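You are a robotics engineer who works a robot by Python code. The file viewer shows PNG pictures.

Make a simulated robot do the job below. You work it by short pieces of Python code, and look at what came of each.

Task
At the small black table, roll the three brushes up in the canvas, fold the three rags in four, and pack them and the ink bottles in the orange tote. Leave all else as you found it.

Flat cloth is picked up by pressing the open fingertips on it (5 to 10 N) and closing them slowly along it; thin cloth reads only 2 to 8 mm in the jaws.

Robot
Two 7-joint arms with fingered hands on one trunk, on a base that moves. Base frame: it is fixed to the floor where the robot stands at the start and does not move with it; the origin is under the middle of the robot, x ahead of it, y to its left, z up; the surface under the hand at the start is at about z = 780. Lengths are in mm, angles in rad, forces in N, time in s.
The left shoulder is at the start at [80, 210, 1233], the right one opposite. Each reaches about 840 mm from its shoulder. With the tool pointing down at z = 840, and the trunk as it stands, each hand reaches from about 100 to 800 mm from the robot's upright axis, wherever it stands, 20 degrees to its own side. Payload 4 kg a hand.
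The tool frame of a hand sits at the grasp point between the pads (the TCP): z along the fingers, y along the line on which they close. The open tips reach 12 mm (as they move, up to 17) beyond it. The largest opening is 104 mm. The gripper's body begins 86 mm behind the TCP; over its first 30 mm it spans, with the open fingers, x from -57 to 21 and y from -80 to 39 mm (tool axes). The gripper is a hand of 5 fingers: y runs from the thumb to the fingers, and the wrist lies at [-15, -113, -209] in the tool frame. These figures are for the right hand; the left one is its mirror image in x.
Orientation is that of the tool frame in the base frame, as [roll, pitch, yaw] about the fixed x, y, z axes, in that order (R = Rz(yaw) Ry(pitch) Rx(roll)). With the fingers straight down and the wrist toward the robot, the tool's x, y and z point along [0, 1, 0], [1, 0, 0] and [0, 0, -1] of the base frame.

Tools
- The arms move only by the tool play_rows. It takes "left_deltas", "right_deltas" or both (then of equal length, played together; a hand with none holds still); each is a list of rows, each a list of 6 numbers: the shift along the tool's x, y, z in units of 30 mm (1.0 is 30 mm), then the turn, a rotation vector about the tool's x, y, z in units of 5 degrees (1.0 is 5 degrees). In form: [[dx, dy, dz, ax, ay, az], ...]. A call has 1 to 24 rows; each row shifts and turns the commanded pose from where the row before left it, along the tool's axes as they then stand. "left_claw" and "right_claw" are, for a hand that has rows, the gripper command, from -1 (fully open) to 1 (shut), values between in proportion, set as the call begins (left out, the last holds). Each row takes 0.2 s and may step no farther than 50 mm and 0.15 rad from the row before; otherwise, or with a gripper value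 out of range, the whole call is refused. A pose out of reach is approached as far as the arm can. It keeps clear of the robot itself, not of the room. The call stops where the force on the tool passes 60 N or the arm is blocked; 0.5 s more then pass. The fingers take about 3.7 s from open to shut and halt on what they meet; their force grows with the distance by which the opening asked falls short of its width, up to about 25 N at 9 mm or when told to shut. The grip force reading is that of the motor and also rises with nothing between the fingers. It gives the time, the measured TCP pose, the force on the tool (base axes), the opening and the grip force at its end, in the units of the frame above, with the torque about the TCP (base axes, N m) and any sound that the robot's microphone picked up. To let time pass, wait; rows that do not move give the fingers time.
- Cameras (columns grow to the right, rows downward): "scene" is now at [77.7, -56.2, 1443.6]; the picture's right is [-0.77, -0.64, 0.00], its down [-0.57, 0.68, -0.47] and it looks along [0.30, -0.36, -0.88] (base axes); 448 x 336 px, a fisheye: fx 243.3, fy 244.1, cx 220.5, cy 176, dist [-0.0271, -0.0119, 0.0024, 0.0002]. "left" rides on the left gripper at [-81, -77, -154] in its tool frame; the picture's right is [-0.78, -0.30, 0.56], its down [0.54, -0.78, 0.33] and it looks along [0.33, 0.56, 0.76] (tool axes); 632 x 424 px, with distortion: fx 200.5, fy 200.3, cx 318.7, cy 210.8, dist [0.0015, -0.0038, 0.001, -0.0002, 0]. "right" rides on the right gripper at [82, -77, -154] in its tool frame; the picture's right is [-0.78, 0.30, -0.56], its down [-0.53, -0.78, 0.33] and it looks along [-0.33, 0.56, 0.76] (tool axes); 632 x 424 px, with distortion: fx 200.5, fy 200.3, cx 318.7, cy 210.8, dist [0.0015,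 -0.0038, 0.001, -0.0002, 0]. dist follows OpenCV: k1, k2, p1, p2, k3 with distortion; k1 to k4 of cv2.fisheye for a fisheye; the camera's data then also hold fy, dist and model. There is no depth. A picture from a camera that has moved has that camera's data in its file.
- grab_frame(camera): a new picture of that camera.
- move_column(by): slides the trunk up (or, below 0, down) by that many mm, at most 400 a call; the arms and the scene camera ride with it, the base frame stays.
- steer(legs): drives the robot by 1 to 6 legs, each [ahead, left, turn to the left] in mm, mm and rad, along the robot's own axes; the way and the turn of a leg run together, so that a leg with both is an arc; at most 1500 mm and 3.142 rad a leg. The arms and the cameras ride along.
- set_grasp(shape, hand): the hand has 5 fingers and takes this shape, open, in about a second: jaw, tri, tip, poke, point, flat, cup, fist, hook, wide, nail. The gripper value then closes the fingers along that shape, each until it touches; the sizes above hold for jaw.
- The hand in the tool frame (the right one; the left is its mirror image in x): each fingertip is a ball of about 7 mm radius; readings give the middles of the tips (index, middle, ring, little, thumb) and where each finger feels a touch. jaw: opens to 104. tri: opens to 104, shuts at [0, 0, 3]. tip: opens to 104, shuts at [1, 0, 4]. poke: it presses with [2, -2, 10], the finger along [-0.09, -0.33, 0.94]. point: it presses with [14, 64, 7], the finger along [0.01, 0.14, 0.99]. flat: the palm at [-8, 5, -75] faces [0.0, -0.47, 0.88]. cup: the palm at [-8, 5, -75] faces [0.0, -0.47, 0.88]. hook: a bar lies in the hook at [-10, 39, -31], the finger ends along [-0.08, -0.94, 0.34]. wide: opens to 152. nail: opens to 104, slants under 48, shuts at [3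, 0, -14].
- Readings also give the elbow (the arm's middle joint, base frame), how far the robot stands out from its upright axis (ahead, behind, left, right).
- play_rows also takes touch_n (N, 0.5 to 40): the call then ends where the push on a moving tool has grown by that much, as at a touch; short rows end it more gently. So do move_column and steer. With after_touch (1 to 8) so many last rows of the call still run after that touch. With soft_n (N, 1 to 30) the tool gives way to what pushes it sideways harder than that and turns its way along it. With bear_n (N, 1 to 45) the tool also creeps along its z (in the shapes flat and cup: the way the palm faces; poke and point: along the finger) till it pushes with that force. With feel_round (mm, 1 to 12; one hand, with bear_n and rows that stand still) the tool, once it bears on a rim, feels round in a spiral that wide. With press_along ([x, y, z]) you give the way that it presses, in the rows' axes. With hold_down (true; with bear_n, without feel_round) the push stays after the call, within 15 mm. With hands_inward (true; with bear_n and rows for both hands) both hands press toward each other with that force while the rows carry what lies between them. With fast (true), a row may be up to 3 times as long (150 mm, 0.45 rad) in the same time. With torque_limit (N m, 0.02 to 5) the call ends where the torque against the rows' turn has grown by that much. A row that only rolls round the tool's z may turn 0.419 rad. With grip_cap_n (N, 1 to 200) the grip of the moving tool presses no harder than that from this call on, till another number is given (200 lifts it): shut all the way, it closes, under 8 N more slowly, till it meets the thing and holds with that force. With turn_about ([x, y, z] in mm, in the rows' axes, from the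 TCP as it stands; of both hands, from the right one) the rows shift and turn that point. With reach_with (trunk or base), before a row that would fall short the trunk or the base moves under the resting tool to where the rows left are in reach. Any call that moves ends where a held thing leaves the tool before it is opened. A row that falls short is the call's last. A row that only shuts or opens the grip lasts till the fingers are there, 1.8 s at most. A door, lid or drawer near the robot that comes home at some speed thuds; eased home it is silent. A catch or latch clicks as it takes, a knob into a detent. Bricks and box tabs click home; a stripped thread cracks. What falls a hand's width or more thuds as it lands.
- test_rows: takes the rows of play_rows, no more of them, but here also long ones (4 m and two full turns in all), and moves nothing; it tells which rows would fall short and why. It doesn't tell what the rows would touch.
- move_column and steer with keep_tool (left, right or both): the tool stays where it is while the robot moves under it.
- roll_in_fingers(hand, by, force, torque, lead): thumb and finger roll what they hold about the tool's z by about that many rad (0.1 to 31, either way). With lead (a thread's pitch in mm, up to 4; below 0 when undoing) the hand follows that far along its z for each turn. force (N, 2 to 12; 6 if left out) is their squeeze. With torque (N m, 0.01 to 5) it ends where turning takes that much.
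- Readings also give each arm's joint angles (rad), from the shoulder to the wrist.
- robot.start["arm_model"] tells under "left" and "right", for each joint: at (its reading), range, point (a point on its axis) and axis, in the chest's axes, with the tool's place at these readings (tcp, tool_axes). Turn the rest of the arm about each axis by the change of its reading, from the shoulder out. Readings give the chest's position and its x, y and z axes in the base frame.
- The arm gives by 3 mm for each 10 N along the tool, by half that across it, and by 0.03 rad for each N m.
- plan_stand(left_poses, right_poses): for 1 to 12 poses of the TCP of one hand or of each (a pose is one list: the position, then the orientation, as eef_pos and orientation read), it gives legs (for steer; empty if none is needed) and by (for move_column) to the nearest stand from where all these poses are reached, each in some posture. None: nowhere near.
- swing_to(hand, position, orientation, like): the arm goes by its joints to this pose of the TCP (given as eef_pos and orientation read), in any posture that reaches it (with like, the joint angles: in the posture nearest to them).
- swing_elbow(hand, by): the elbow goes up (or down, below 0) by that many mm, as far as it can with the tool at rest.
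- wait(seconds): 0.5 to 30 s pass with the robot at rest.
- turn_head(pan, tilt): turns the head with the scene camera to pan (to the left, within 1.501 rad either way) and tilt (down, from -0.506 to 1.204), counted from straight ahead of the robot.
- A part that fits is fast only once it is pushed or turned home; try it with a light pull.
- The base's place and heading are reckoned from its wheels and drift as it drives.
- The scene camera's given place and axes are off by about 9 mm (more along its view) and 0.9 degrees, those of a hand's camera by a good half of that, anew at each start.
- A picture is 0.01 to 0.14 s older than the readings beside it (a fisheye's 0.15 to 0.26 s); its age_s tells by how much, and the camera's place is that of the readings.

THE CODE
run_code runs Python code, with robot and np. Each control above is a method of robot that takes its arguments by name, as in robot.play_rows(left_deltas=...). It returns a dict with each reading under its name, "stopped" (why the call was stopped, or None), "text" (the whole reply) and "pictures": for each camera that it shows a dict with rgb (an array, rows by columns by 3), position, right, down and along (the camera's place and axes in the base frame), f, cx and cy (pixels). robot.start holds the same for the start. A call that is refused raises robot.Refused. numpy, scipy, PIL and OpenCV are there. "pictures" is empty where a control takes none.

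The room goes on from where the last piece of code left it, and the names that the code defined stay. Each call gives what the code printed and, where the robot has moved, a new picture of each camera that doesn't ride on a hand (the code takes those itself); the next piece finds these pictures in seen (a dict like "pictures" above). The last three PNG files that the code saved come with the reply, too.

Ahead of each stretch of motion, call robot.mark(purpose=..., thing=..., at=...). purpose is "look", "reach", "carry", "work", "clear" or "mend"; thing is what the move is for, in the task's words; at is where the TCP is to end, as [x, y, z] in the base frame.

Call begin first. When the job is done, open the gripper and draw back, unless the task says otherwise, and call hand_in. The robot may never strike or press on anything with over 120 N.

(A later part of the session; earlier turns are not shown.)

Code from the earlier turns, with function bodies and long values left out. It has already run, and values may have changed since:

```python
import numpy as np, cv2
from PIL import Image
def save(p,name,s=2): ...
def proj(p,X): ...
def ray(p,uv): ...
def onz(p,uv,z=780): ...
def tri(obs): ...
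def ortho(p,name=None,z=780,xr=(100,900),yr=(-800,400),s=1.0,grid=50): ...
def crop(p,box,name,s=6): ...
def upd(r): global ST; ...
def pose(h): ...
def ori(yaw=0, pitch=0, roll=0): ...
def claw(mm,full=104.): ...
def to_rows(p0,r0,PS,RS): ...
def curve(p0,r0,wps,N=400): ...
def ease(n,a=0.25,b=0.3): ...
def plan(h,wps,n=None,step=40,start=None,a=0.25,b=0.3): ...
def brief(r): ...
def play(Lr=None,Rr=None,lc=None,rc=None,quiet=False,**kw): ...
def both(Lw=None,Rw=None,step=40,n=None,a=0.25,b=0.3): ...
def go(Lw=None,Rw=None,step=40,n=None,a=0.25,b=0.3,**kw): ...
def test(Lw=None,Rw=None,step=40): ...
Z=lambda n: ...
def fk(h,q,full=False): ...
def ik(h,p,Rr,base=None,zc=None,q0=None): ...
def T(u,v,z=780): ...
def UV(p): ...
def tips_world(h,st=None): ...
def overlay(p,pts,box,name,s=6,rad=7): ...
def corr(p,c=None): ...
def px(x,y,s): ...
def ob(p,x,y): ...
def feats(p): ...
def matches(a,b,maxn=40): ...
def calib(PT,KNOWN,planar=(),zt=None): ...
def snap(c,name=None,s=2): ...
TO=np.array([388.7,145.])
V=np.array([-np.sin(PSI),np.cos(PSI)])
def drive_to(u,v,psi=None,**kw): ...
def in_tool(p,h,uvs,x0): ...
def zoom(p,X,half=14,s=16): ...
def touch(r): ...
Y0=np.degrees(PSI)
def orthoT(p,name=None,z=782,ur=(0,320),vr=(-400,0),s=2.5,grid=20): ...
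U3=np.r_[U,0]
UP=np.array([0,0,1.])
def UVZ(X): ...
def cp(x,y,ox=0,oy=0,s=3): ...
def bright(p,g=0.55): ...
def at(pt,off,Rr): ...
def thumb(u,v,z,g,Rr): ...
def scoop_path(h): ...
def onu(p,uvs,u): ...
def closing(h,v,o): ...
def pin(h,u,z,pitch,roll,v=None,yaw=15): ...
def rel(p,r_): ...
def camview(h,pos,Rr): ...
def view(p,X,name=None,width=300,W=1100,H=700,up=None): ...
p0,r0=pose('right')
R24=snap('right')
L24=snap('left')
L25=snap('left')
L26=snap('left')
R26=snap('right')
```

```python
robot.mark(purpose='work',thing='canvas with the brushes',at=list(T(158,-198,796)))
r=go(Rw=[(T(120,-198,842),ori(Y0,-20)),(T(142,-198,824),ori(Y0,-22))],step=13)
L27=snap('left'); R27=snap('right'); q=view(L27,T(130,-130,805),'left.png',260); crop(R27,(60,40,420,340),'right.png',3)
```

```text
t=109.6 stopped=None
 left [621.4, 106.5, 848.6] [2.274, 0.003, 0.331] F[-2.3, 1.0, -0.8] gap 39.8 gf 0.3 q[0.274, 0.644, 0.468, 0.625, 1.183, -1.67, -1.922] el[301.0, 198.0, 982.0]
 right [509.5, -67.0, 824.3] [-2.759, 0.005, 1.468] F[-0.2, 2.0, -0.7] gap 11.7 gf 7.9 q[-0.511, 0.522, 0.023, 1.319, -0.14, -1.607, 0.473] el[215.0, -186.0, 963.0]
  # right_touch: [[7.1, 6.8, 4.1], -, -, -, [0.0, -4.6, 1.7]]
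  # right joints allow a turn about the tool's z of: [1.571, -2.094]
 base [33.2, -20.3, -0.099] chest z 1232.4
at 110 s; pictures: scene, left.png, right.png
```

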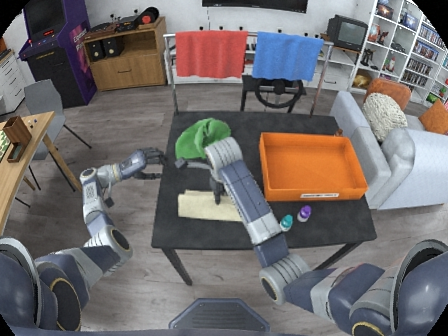

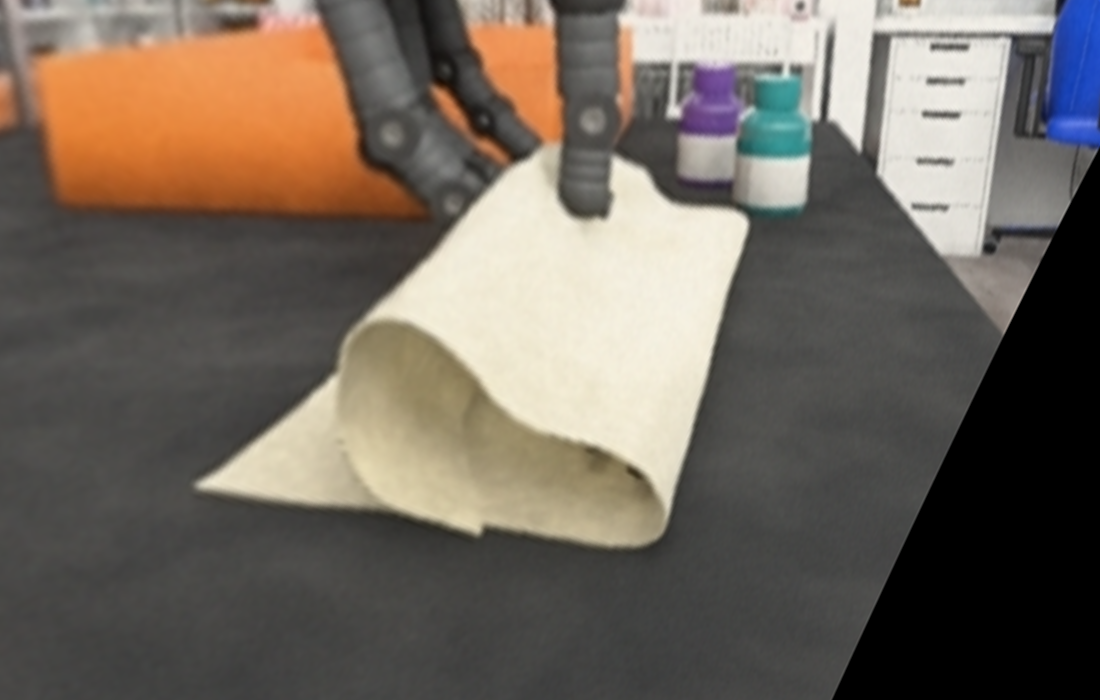

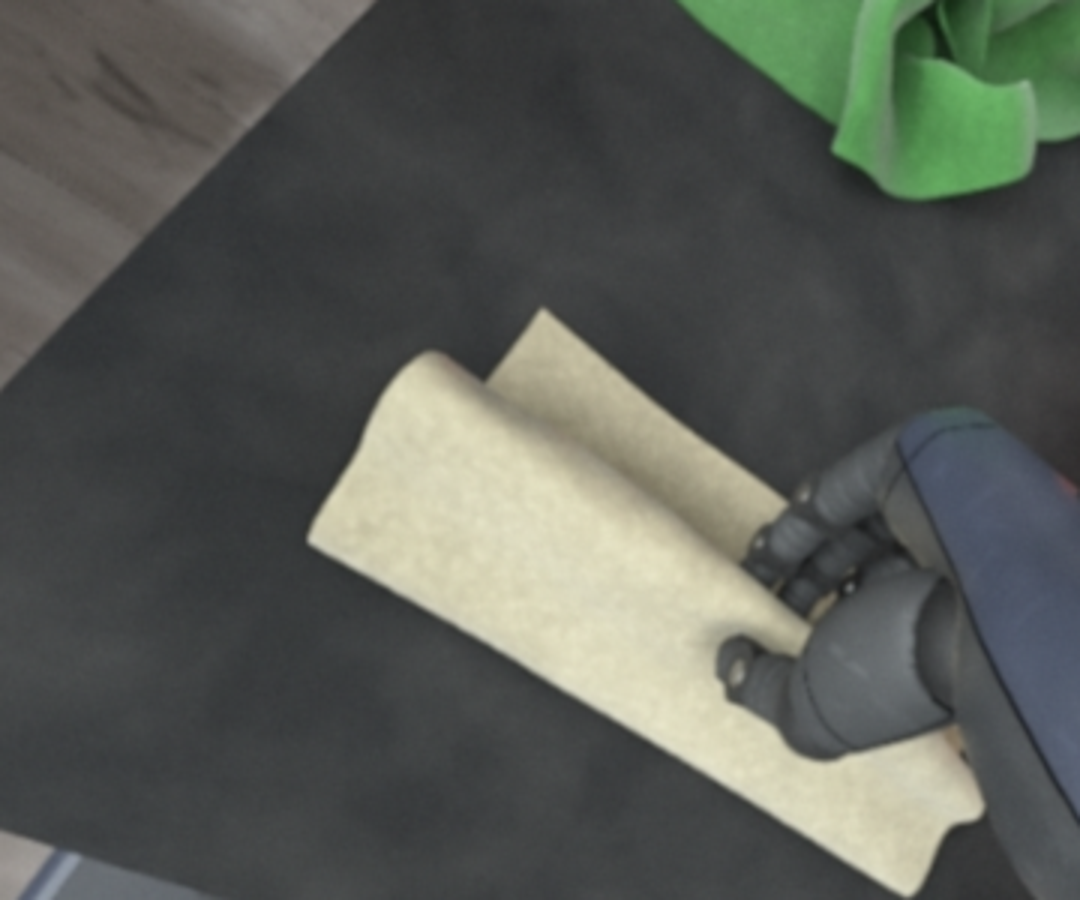

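```python
def onv(p,uvs,v):
    W=ray(p,uvs); o=p['position']; t=(v-(o[:2]-TO)@V)/(W[:,:2]@V); X=o+W*t[:,None]; return np.c_[UV(X)[:,0],np.round(X[:,2],1)]
def onzT(p,uvs,z=782): return UV(onz(p,uvs,z))
print('far corner, tail corner, rear',onzT(q,[(195,487),(482,532),(640,547)],781))
print('profile',onv(q,[(340,400),(390,320),(470,380),(540,435),(620,455),(668,510)],-73).tolist())
print('brush tips',onzT(q,[(592,455),(636,473)],786))
r=go(Rw=[(T(152,-198,810),ori(Y0,-15)),(T(160,-198,797),ori(Y0,-6))],step=10)
L28=snap('left'); R28=snap('right'); q=view(L28,T(135,-130,800),'left.png',260); crop(R28,(60,40,420,340),'right.png',3)
```

```text
far corner, tail corner, rear [[204.6 -94.5]
 [137.  -84.8]
 [104.6 -83.8]]
profile [[160.9, 813.6], [150.3, 829.8], [135.8, 819.1], [122.9, 809.0], [108.2, 806.1], [99.0, 795.6]]
brush tips [[ 117.9 -114.2]
 [ 107.3 -106.6]]
t=111.8 stopped=None
 left [621.3, 106.4, 848.6] [2.274, 0.003, 0.331] F[-2.2, 1.0, -0.7] gap 39.8 gf 0.0 q[0.274, 0.644, 0.468, 0.623, 1.183, -1.67, -1.922] el[301.0, 198.0, 982.0]
 right [528.0, -67.6, 796.8] [-3.032, -0.002, 1.469] F[-0.7, 0.8, 0.3] gap 11.7 gf 7.3 q[-0.531, 0.36, -0.026, 1.393, -0.276, -1.293, 0.576] el[173.0, -204.0, 945.0]
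  # right_touch: [[6.5, 7.3, 3.3], -, -, -, [1.1, -4.8, 2.5]]
  # right joints allow a turn about the tool's z of: [1.745, -2.269]
 base [33.2, -20.3, -0.099] chest z 1232.4
at 112 s; pictures: scene, left.png, right.png
```

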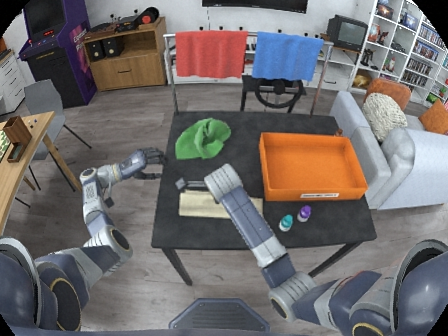

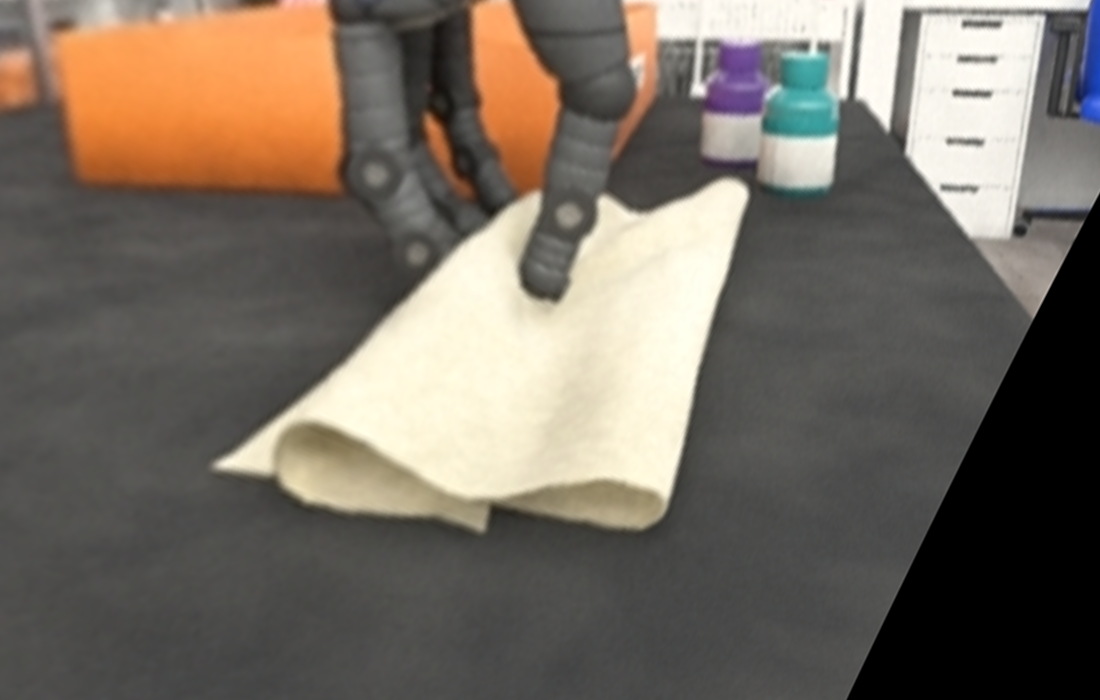

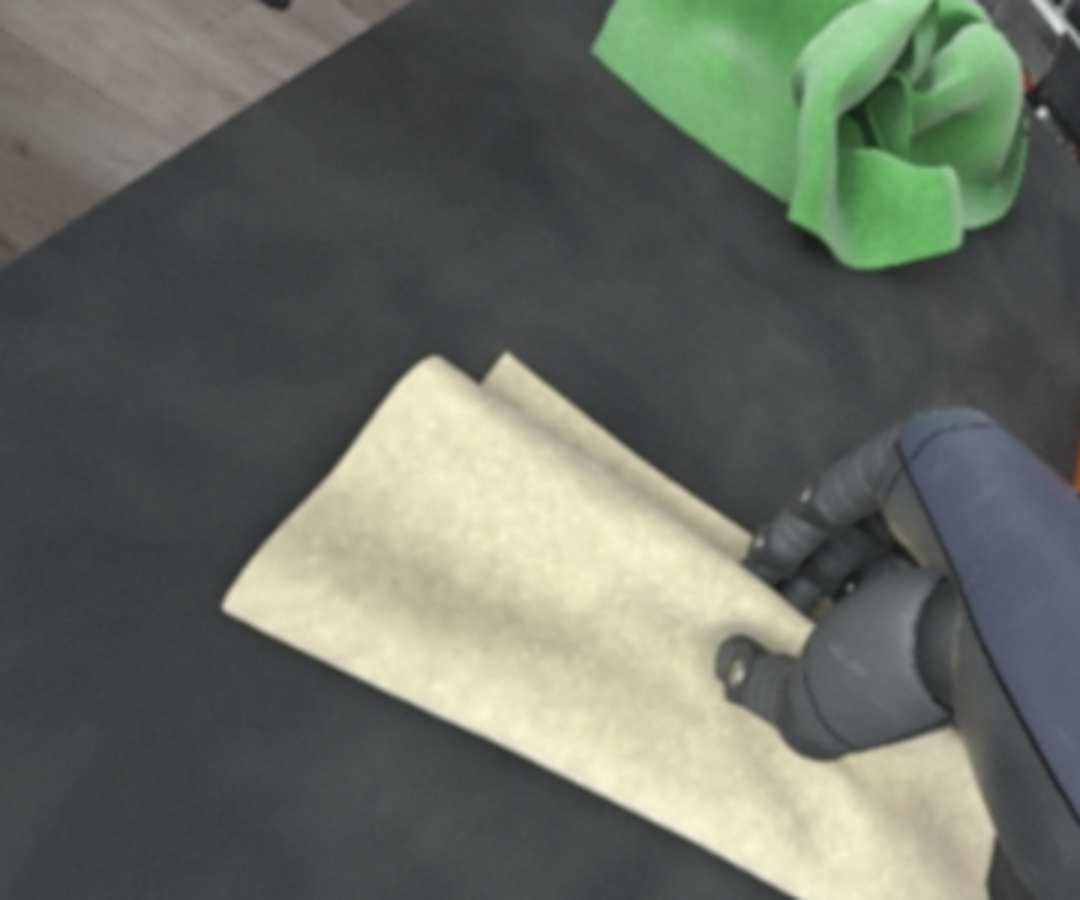

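```python
S28=snap('scene')
Image.fromarray(np.vstack([orthoT(R28,z=790,ur=(60,230),s=3),orthoT(S28,z=790,ur=(60,230),s=3)])).save('o.png')
print('far corner, tail corner',onzT(q,[(213,466),(486,531),(645,529)],781))
print('profile',onv(q,[(274,462),(305,421),(400,462),(480,497),(600,479),(668,503)],-82).tolist())
crop(S28,(165,170,285,240),'c.png',9)
```

```text
far corner, tail corner [[204.9 -94.4]
 [138.6 -77.7]
 [107.7 -83.9]]
profile [[184.1, 790.0], [176.5, 799.9], [157.0, 792.4], [140.7, 786.1], [116.6, 792.3], [103.3, 788.3]]
at 112 s; pictures: o.png, c.png
```

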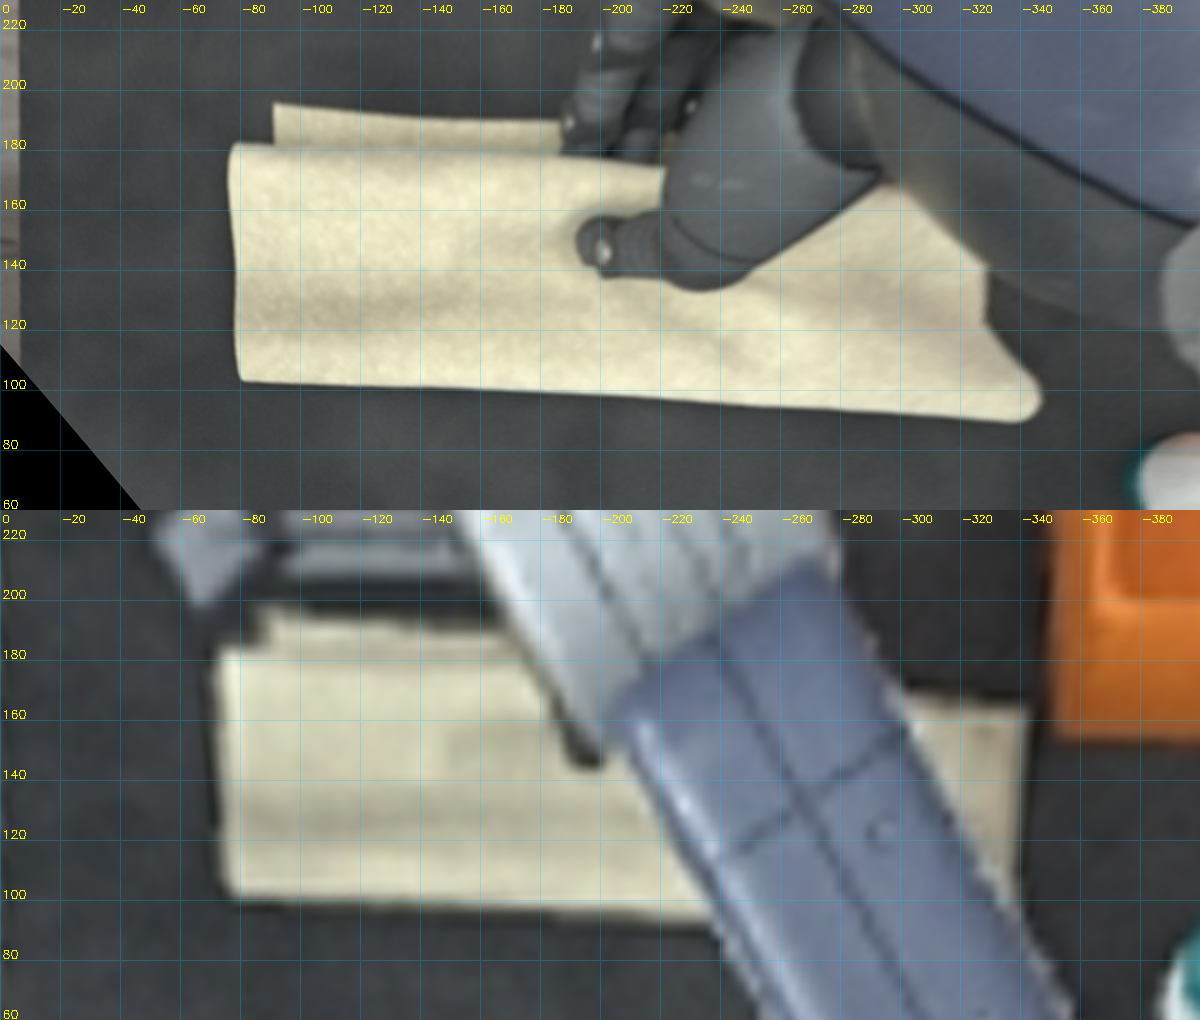

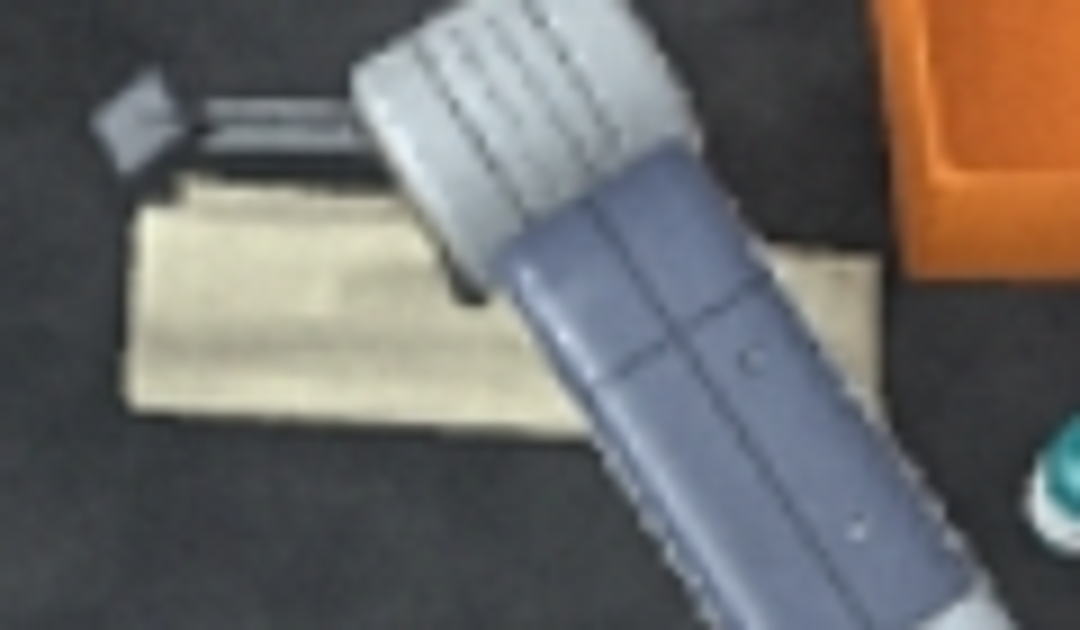

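```python
def fing(u,v,z,g,Rr): return at(T(u,v,z),[0,g,4],Rr)
print([UVZ(x) for x in tips_world('right')])
robot.mark(purpose='mend',thing='canvas with the brushes',at=list(T(150,-198,803)))
p0,r0=pose('right')
o=ori(Y0,-4)
W=[fing(172,-198,791,13.5+9.5*min(1,(i+1.5)/4),o) for i in range(4)]
r=play(Rr=to_rows(p0,r0,[w[0] for w in W],[w[1] for w in W]),rc=claw(31),quiet=True)
L29a=snap('left'); qa=view(L29a,T(135,-130,800),None,240,W=1000,H=480)
r=go(Rw=[fing(172,-198,792,23,ori(Y0,-30))],n=4)
print([UVZ(x) for x in tips_world('right')])
L29=snap('left'); R29=snap('right'); q=view(L29,T(135,-130,800),None,240,W=1000,H=480); crop(R29,(60,40,420,340),'right.png',3)
Image.fromarray(np.vstack([qa['rgb'],q['rgb']])).save('left.png')
```

```text
[array([ 173.4, -191.9,  791.4]), array([ 171.1, -208.8,  791.1]), array([ 172.1, -225.7,  796.2]), array([ 170.3, -240.4,  807.8]), array([ 147.4, -197.2,  795.7])]
t=114.3 stopped=None
 left [621.4, 106.5, 848.5] [2.274, 0.003, 0.333] F[-2.5, 1.9, -0.9] gap 39.8 gf 0.1 q[0.274, 0.642, 0.468, 0.625, 1.183, -1.67, -1.922] el[300.0, 198.0, 982.0]
 right [521.5, -67.0, 806.8] [-2.616, -0.004, 1.476] F[-2.1, 1.5, 0.7] gap 30.9 gf 0.2 q[-0.473, 0.641, 0.047, 1.086, -0.075, -1.611, 0.421] el[246.0, -179.0, 980.0]
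  # right joints allow a turn about the tool's z of: [1.047, -1.571]
 base [33.2, -20.3, -0.099] chest z 1232.4
[array([ 171.4, -191.4,  791.9]), array([ 170.8, -208.7,  791.6]), array([ 173.2, -225.7,  795.5]), array([ 180.9, -240.6,  804.3]), array([ 131.9, -198.3,  815.9])]
at 114 s; pictures: scene, right.png, left.png
```

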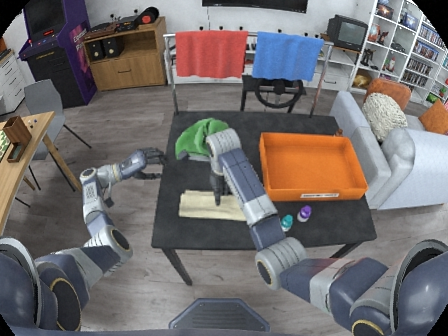

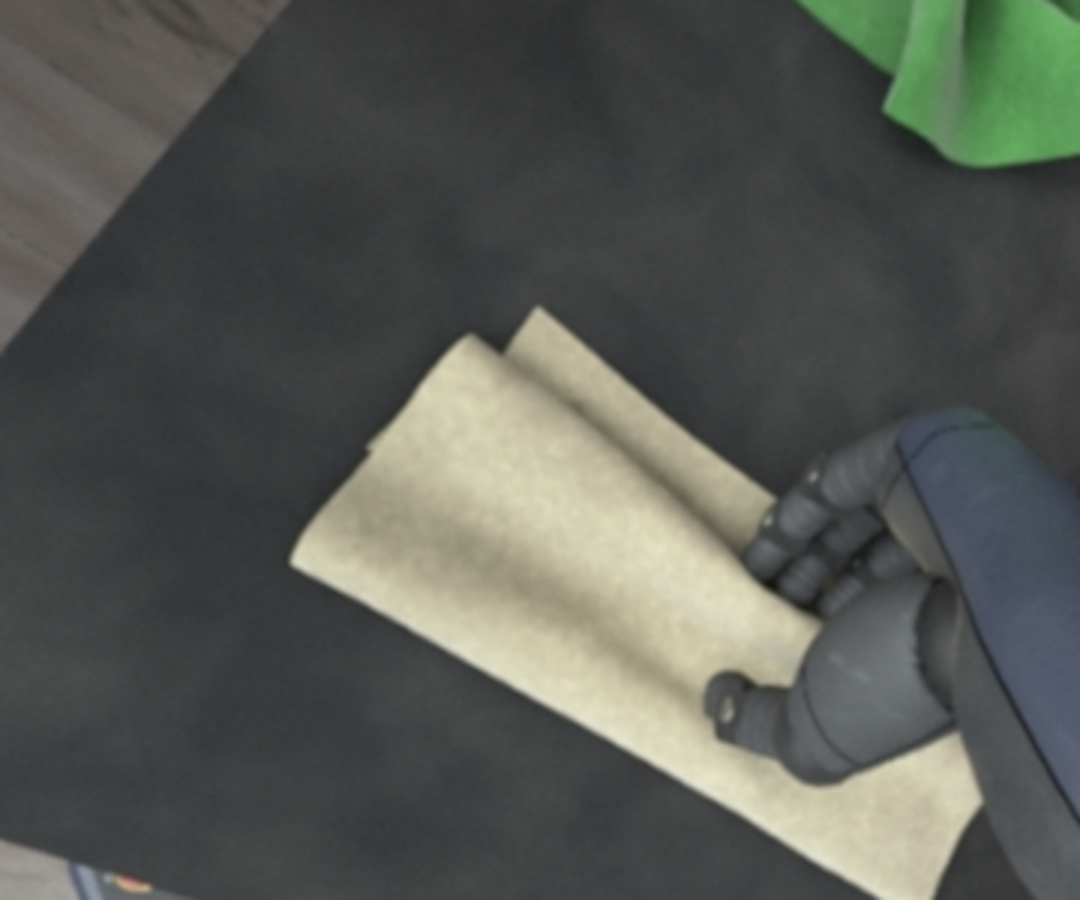

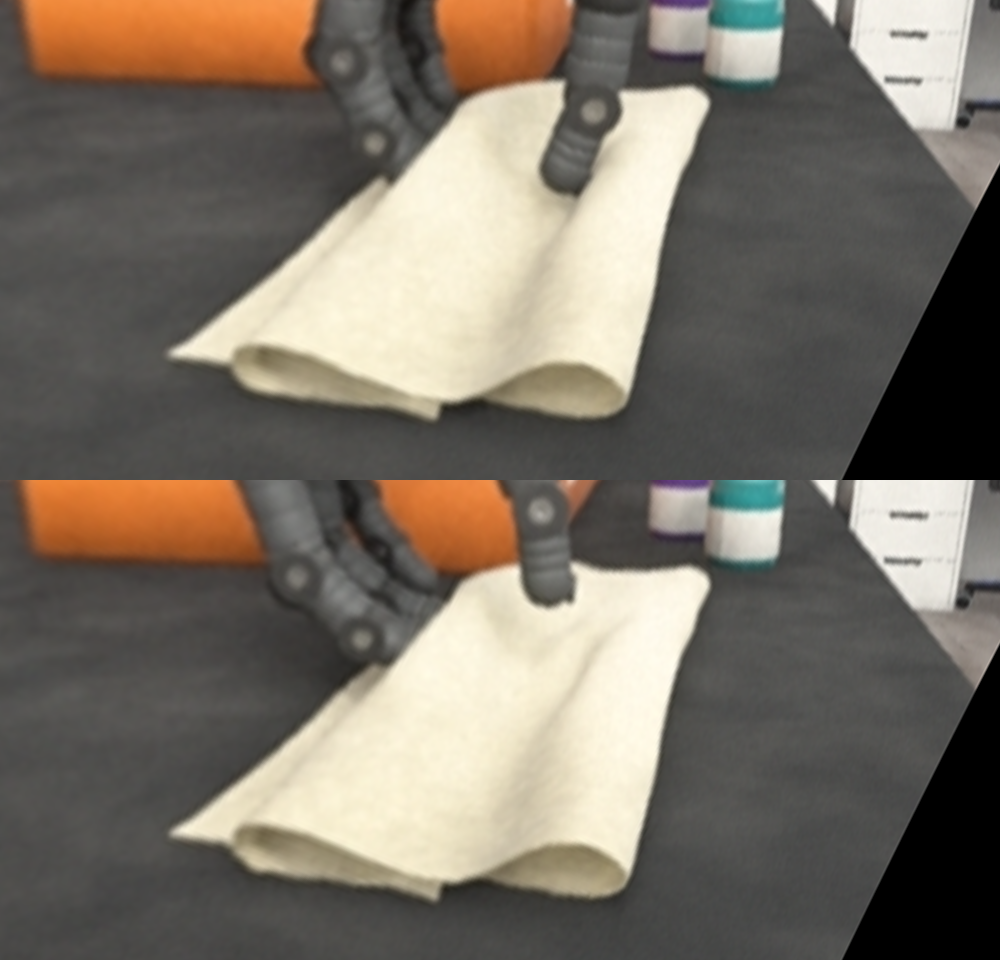

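```python
p0,r0=pose('right')
spec=[(20,-30),(17,-29),(15.5,-23),(15.5,-14),(15.5,-7),(15.5,-3)]
W=[fing(172,-198,791,g,ori(Y0,pt)) for g,pt in spec]
r=play(Rr=to_rows(p0,r0,[w[0] for w in W],[w[1] for w in W]),rc=claw(16),quiet=True); print([UVZ(x) for x in tips_world('right')],r['right_wrist_force'],touch(r))
r=play(Rr=Z(4),rc=1,grip_cap_n=7)
print([UVZ(x) for x in tips_world('right')])
L30=snap('left'); R30=snap('right'); q=view(L30,T(135,-130,800),'left.png',240,W=1000,H=520); crop(R30,(60,40,420,340),'right.png',3)
```

```text
Traceback (most recent call last):
  File "code51", line 5, in <module>
    r=play(Rr=to_rows(p0,r0,[w[0] for w in W],[w[1] for w in W]),rc=claw(16),quiet=True); print([UVZ(x) for x in tips_world('right')],r['right_wrist_force'],touch(r))
  File "code5", line 59, in play
    out=upd(robot.play_rows(**a))
            ~~~~~~~~~~~~~~~^^^^^
Refused: row 4 steps farther than a row can; nothing moved
at 114 s; pictures: scene
```

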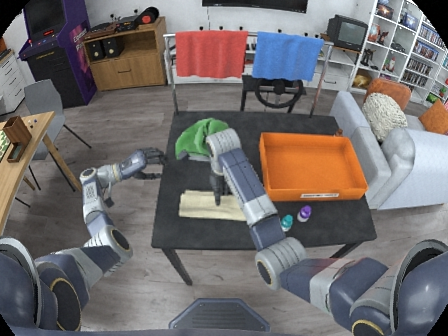

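```python
p0,r0=pose('right')
spec=[(20,-30),(17,-29),(15.5,-23),(15.5,-15.5),(15.5,-8),(15.5,-3)]
W=[fing(172,-198,791,g,ori(Y0,pt)) for g,pt in spec]
r=play(Rr=to_rows(p0,r0,[w[0] for w in W],[w[1] for w in W]),rc=claw(16),quiet=True); print([UVZ(x) for x in tips_world('right')],r['right_wrist_force'],touch(r))
r=play(Rr=Z(4),rc=1,grip_cap_n=7)
print([UVZ(x) for x in tips_world('right')])
L30=snap('left'); R30=snap('right'); q=view(L30,T(135,-130,800),'left.png',240,W=1000,H=520); crop(R30,(60,40,420,340),'right.png',3)
```

```text
[array([ 169.2, -192. ,  792.3]), array([ 171.4, -208.3,  791.8]), array([ 165.9, -226.2,  795.2]), array([ 169.3, -240.7,  807. ]), array([ 143. , -197.9,  794.7])] [-1.9, 0.3, 1.3] []
t=117.4 stopped=None
 left [621.2, 106.4, 848.7] [2.274, 0.003, 0.331] F[-2.3, 1.3, -0.6] gap 39.8 gf 0.0 q[0.274, 0.644, 0.468, 0.621, 1.183, -1.669, -1.922] el[301.0, 198.0, 982.0]
 right [525.4, -67.6, 797.2] [-3.093, 0.003, 1.468] F[-1.6, 0.9, 3.2] gap 10.5 gf 4.9 q[-0.536, 0.314, -0.052, 1.431, -0.325, -1.25, 0.618] el[162.0, -209.0, 941.0]
  # left_mean force: [-2.16, 1.2, -0.5]
  # right_mean force: [-1.81, 0.43, 2.53]
  # right joints allow a turn about the tool's z of: [1.92, -2.618]
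 base [33.2, -20.3, -0.099] chest z 1232.4
[array([ 168.1, -191.7,  792.5]), array([ 167.9, -208.6,  794. ]), array([ 166.8, -226. ,  796.2]), array([ 168.2, -241. ,  809.1]), array([ 147.8, -197.5,  795.8])]
at 118 s; pictures: scene, left.png, right.png
```

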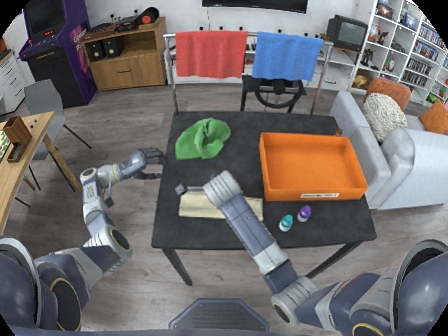

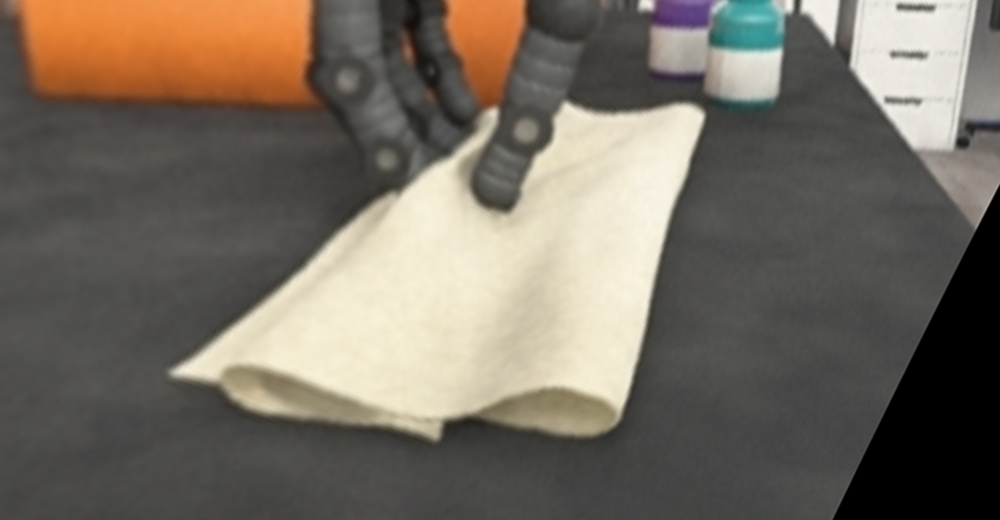

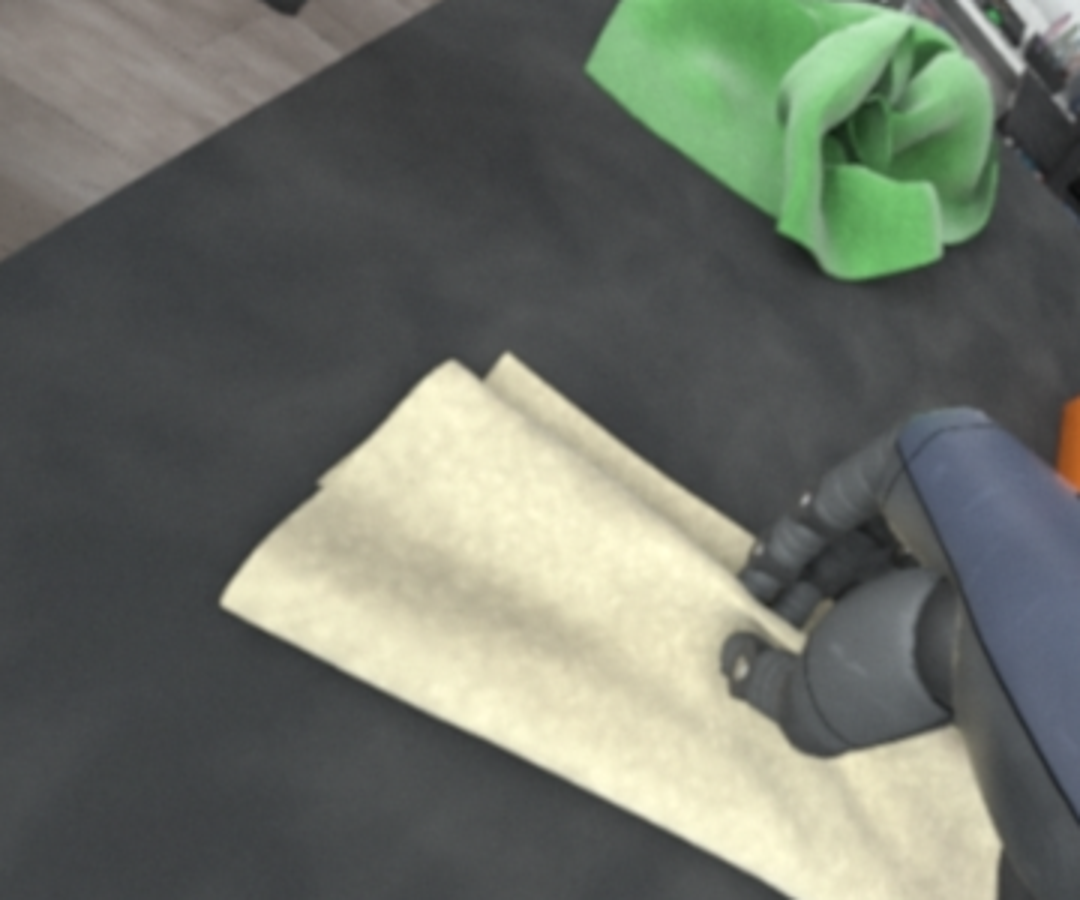

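```python
p0,r0=pose('right')
o=ori(Y0,-3); PS=[]
for i in range(7):
    f=min(1,(i+1.5)/6); PS.append(fing(169+2*f,-198,792-3*f,11+16*f,o)[0])
r=play(Rr=to_rows(p0,r0,PS,[o]*7),rc=claw(39))
print([UVZ(x) for x in tips_world('right')])
L31=snap('left'); R31=snap('right'); q=view(L31,T(135,-130,800),'left.png',240,W=1000,H=520); orthoT(R31,'o.png',z=790,ur=(50,220),s=3)
```

```text
t=119.3 stopped=None
 left [621.2, 106.4, 848.6] [2.274, 0.003, 0.331] F[-2.3, 1.1, -0.5] gap 39.8 gf 0.1 q[0.274, 0.644, 0.468, 0.621, 1.183, -1.669, -1.922] el[301.0, 198.0, 982.0]
 right [512.3, -66.5, 793.5] [-3.089, -0.004, 1.466] F[-0.5, -0.2, 1.5] gap 38.4 gf 0.1 q[-0.546, 0.274, -0.058, 1.468, -0.326, -1.251, 0.637] el[151.0, -214.0, 938.0]
  # right joints allow a turn about the tool's z of: [2.094, -2.618]
 base [33.2, -20.3, -0.099] chest z 1232.4
[array([ 171.1, -191.4,  787.8]), array([ 170.9, -209.5,  788.7]), array([ 170.7, -225.1,  791.9]), array([ 173.9, -239.7,  803.4]), array([ 117.2, -198.6,  791.8])]
at 119 s; pictures: scene, left.png, o.png
```

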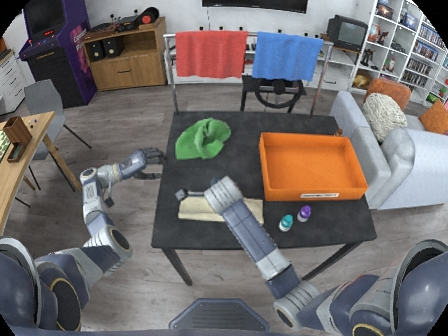

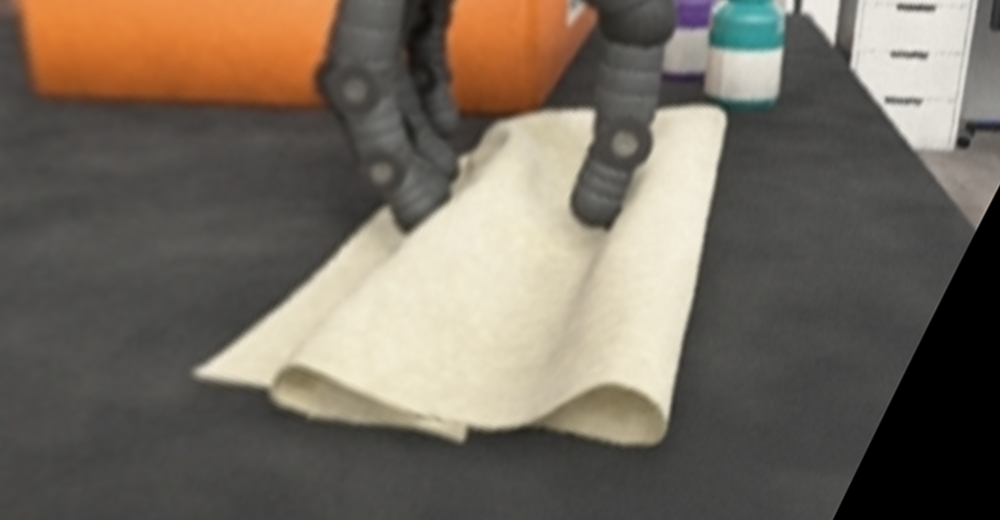

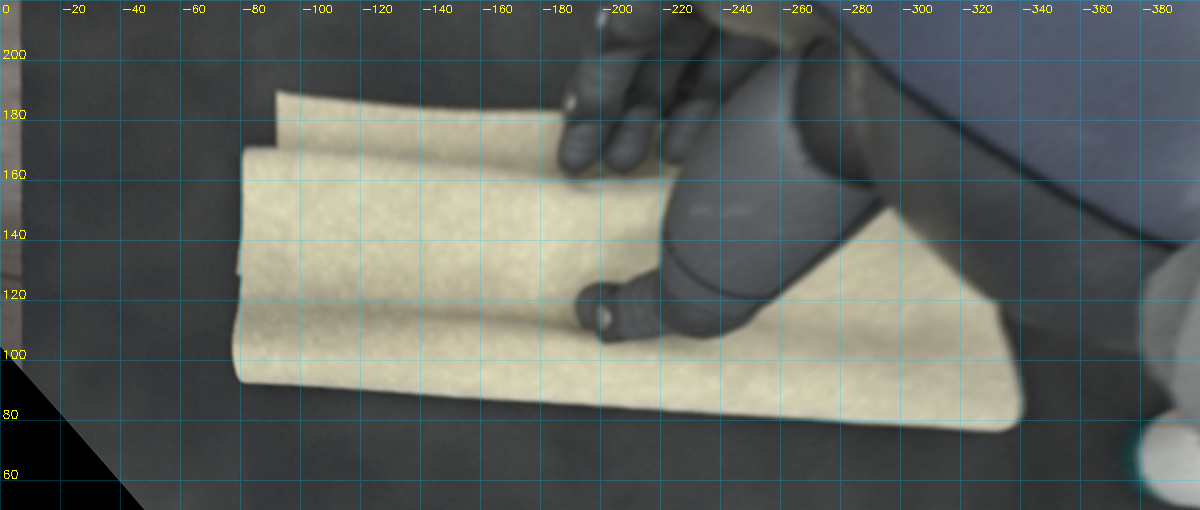

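```python
oP=ori(Y0-80,38)
Lw=[(T(200,-100,830),ori(Y0-75,42)),(T(182,-140,806),oP)]
t=test(Lw,None)
robot.mark(purpose='work',thing='canvas',at=list(T(182,-140,798)))
if 'every row' in t['text']:
    r=go(Lw,None,n=8,lc=claw(6),quiet=True)
    r=go([(T(182,-140,793),oP)],None,n=4,touch_n=5)
    print([UVZ(x) for x in tips_world('left')])
    L32=snap('left','left.png'); R32=snap('right'); orthoT(R32,'o.png',z=785,ur=(50,220),s=3)
```

```text
every row is in reach
left fingertips at the last pose, as now bent (base frame): [[552.0, -37.0, 821.0], [569.0, -36.0, 821.0], [586.0, -34.0, 824.0], [600.0, -26.0, 835.0], [554.0, 7.0, 788.0]]
t=122.7 stopped=None
 left [556.4, -11.0, 795.4] [2.477, -0.001, 0.071] F[-1.1, 2.5, 3.7] gap 6.8 gf 0.0 q[0.002, 0.515, 0.347, 0.773, 1.121, -1.571, -1.888] el[266.0, 159.0, 962.0]
 right [512.1, -66.8, 793.4] [-3.089, -0.004, 1.466] F[-0.9, -0.1, 0.7] gap 39.5 gf 0.2 q[-0.546, 0.276, -0.056, 1.466, -0.326, -1.25, 0.637] el[151.0, -214.0, 938.0]
  # left_touch: [-, -, -, -, [-4.0, -10.5, 10.7]]
  # left joints allow a turn about the tool's z of: [1.222, -4.712]
 base [33.2, -20.3, -0.099] chest z 1232.4
[array([ 178.6, -149.5,  798.7]), array([ 195. , -146.1,  798.7]), array([ 211.5, -142.5,  802.7]), array([ 225. , -133.3,  813.3]), array([ 180.2, -133.6,  789.2])]
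at 123 s; pictures: scene, left.png, o.png
```

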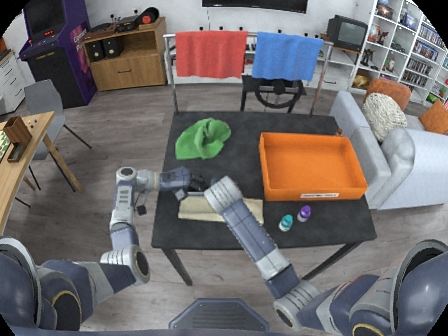

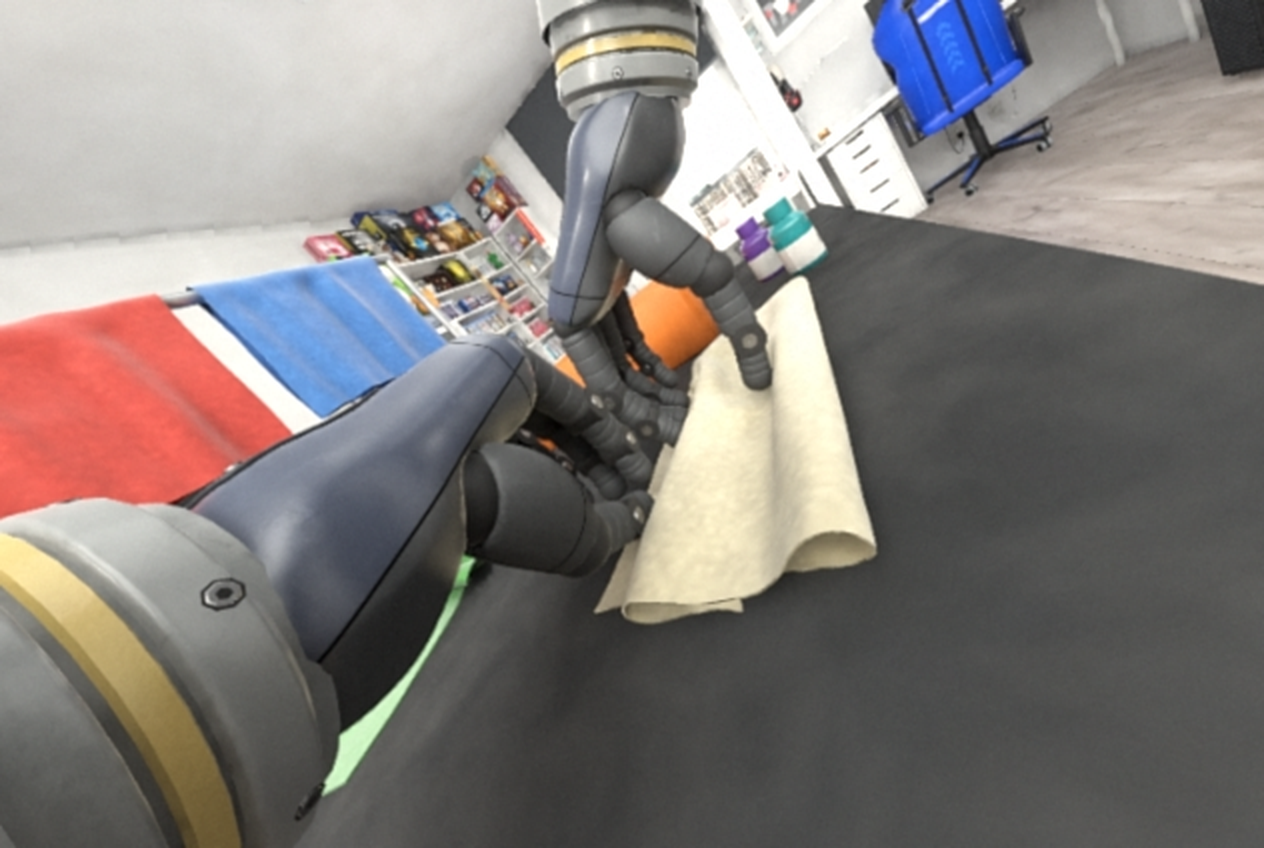

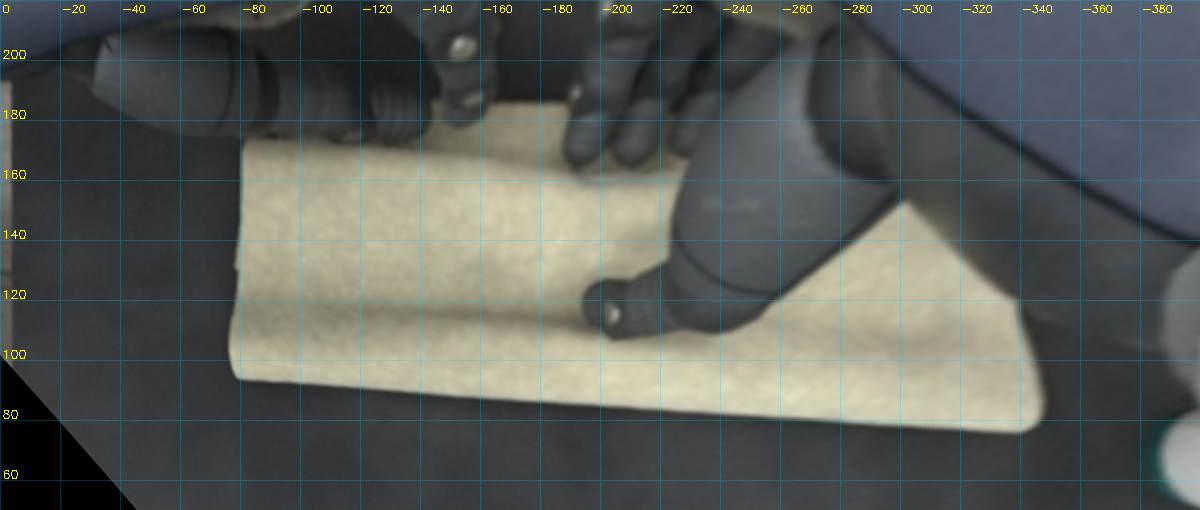

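```python
robot.mark(purpose='work',thing='canvas with the brushes',at=list(T(95,-198,797)))
p0,r0=pose('right')
spec=[(170,-6.5),(167,-10),(163,-11.5),(158,-11.5),(153,-11.5),(148,-11.5),(144,-11.5)]
W=[fing(u,-198,789,27,ori(Y0,pt)) for u,pt in spec]
r=play(Rr=to_rows(p0,r0,[w[0] for w in W],[w[1] for w in W]))
print([UVZ(x) for x in tips_world('right')])
L33=snap('left'); R33=snap('right'); q=view(L33,T(120,-130,795),'left.png',220,W=1000,H=620); orthoT(R33,'o.png',z=788,ur=(30,210),s=3)
```

```text
t=125.0 stopped=None
 left [556.2, -12.5, 797.6] [2.478, -0.003, 0.07] F[-0.8, -0.5, 7.1] gap 6.8 gf 0.0 q[-0.002, 0.513, 0.346, 0.785, 1.122, -1.569, -1.88] el[265.0, 158.0, 962.0]
 right [486.4, -64.6, 797.9] [-2.943, 0.005, 1.474] F[0.0, 0.3, -1.3] gap 39.5 gf 0.0 q[-0.55, 0.312, -0.044, 1.48, -0.237, -1.421, 0.581] el[160.0, -209.0, 941.0]
  # left_touch: [-, -, -, -, [-4.2, -12.9, 12.0]]
  # right joints allow a turn about the tool's z of: [1.92, -2.618]
 base [33.2, -20.3, -0.099] chest z 1232.4
[array([ 142.9, -192.7,  789.1]), array([ 144.1, -210. ,  789.4]), array([ 144.5, -225.6,  792.7]), array([ 149.4, -240.1,  803.7]), array([  91.2, -198.7,  800.6])]
at 125 s; pictures: scene, left.png, o.png
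```

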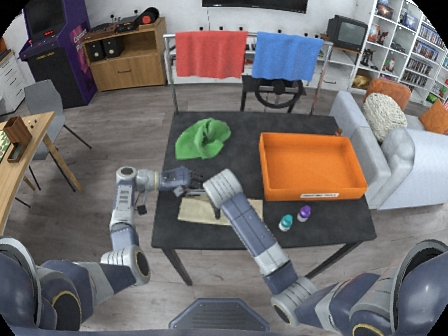

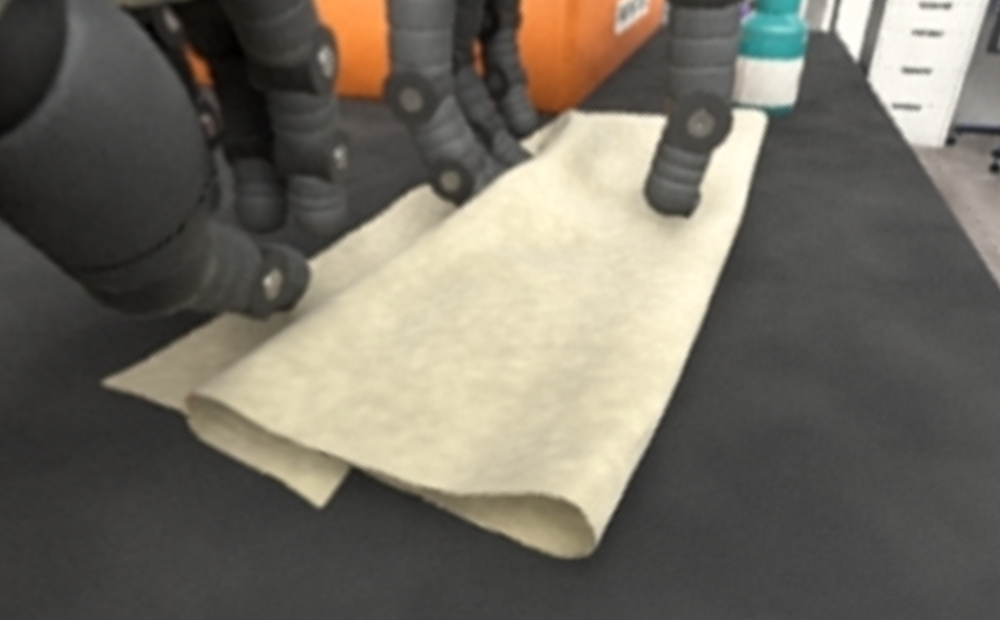

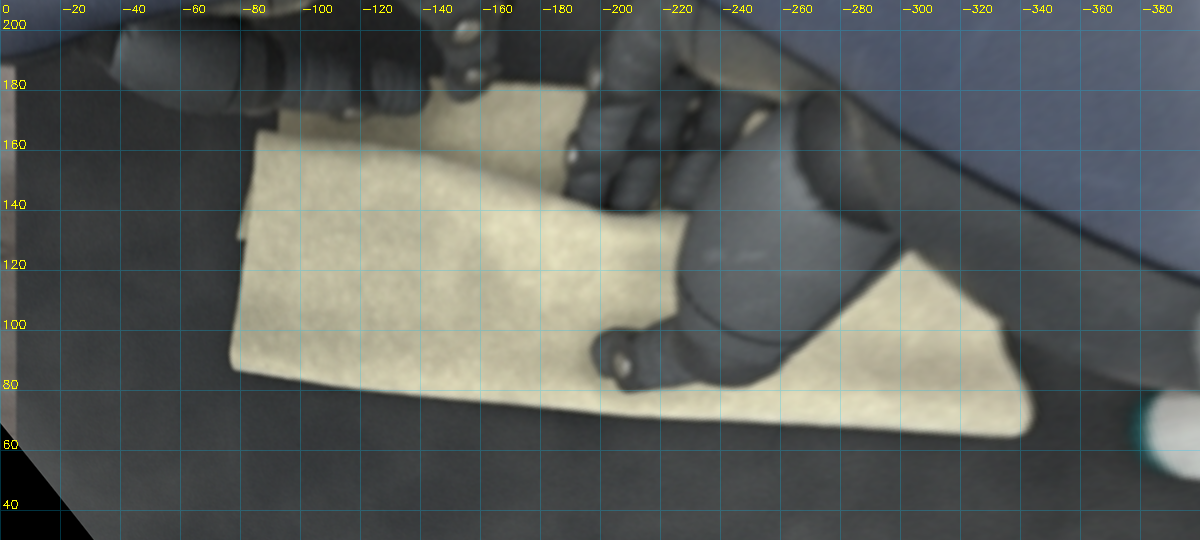

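```python
robot.mark(purpose='mend',thing='canvas with the brushes',at=list(T(130,-198,793)))
p0,r0=pose('right')
spec=[(26,-19,790),(24,-26,792),(21,-31,793),(18,-31,793),(16,-29,793),(15.5,-22,792),(15.5,-14.5,790.5),(15.5,-7,789.5),(15.5,-1,788.5)]
W=[fing(144.5,-199,z,g,ori(Y0,pt)) for g,pt,z in spec]
r=play(Rr=to_rows(p0,r0,[w[0] for w in W],[w[1] for w in W]),rc=claw(17),quiet=True); print([UVZ(x) for x in tips_world('right')],r['right_wrist_force'],touch(r))
r=play(Rr=Z(5),bear_n=8,quiet=True); print([UVZ(x) for x in tips_world('right')],r['right_wrist_force'],touch(r))
r=play(Rr=Z(5),rc=1,grip_cap_n=7,bear_n=9)
print([UVZ(x) for x in tips_world('right')])
L34=snap('left'); R34=snap('right'); q=view(L34,T(120,-130,795),'left.png',220,W=1000,H=620); orthoT(R34,'o.png',z=788,ur=(30,210),s=3)
```

```text
[array([ 144.3, -192.8,  789.8]), array([ 145.2, -209.9,  789.9]), array([ 145.5, -226.2,  792.3]), array([ 147.3, -241.9,  805.5]), array([ 111.5, -199.5,  790.8])] [1.0, 1.9, 0.2] ['left_touch: [-, -, -, -, [-2.9, -13.5, 12.7]]']
[array([ 143.7, -193. ,  787.9]), array([ 146.1, -209.4,  787.9]), array([ 146.3, -226.2,  790.6]), array([ 148. , -241.9,  803.8]), array([ 112.3, -199.4,  789.1])] [-2.8, 0.9, 7.3] ['left_touch: [-, -, -, -, [-2.7, -12.7, 12.3]]', 'right_touch: [[9.4, 14.8, 11.8], -, -, -, -]']
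t=131.5 stopped=None
 left [556.1, -12.3, 798.0] [2.48, -0.004, 0.071] F[0.9, -0.3, 6.3] gap 7.2 gf 0.0 q[-0.002, 0.515, 0.346, 0.784, 1.122, -1.569, -1.881] el[266.0, 158.0, 962.0]
 right [498.5, -65.4, 792.5] [-3.124, -0.005, 1.473] F[-0.9, 1.3, 8.8] gap 2.2 gf 7.4 q[-0.557, 0.218, -0.08, 1.517, -0.36, -1.225, 0.674] el[135.9, -221.0, 935.0]
  # left_mean force: [0.61, 0.1, 6.89]
  # left_touch: [-, -, -, -, [-3.0, -13.0, 11.9]]
  # right_mean force: [-1.01, 1.08, 8.35]
  # right_touch: [[7.6, 4.9, 0.3], -, -, -, [-0.9, -10.5, -0.5]]
  # right joints allow a turn about the tool's z of: [2.443, -3.142]
 base [33.2, -20.3, -0.099] chest z 1232.5
[array([ 138.2, -190.1,  788.4]), array([ 134.4, -208.8,  788.2]), array([ 131.7, -226.3,  791.6]), array([ 133. , -241.3,  804.2]), array([ 114.7, -197.4,  789. ])]
at 132 s; pictures: scene, left.png, o.png
```

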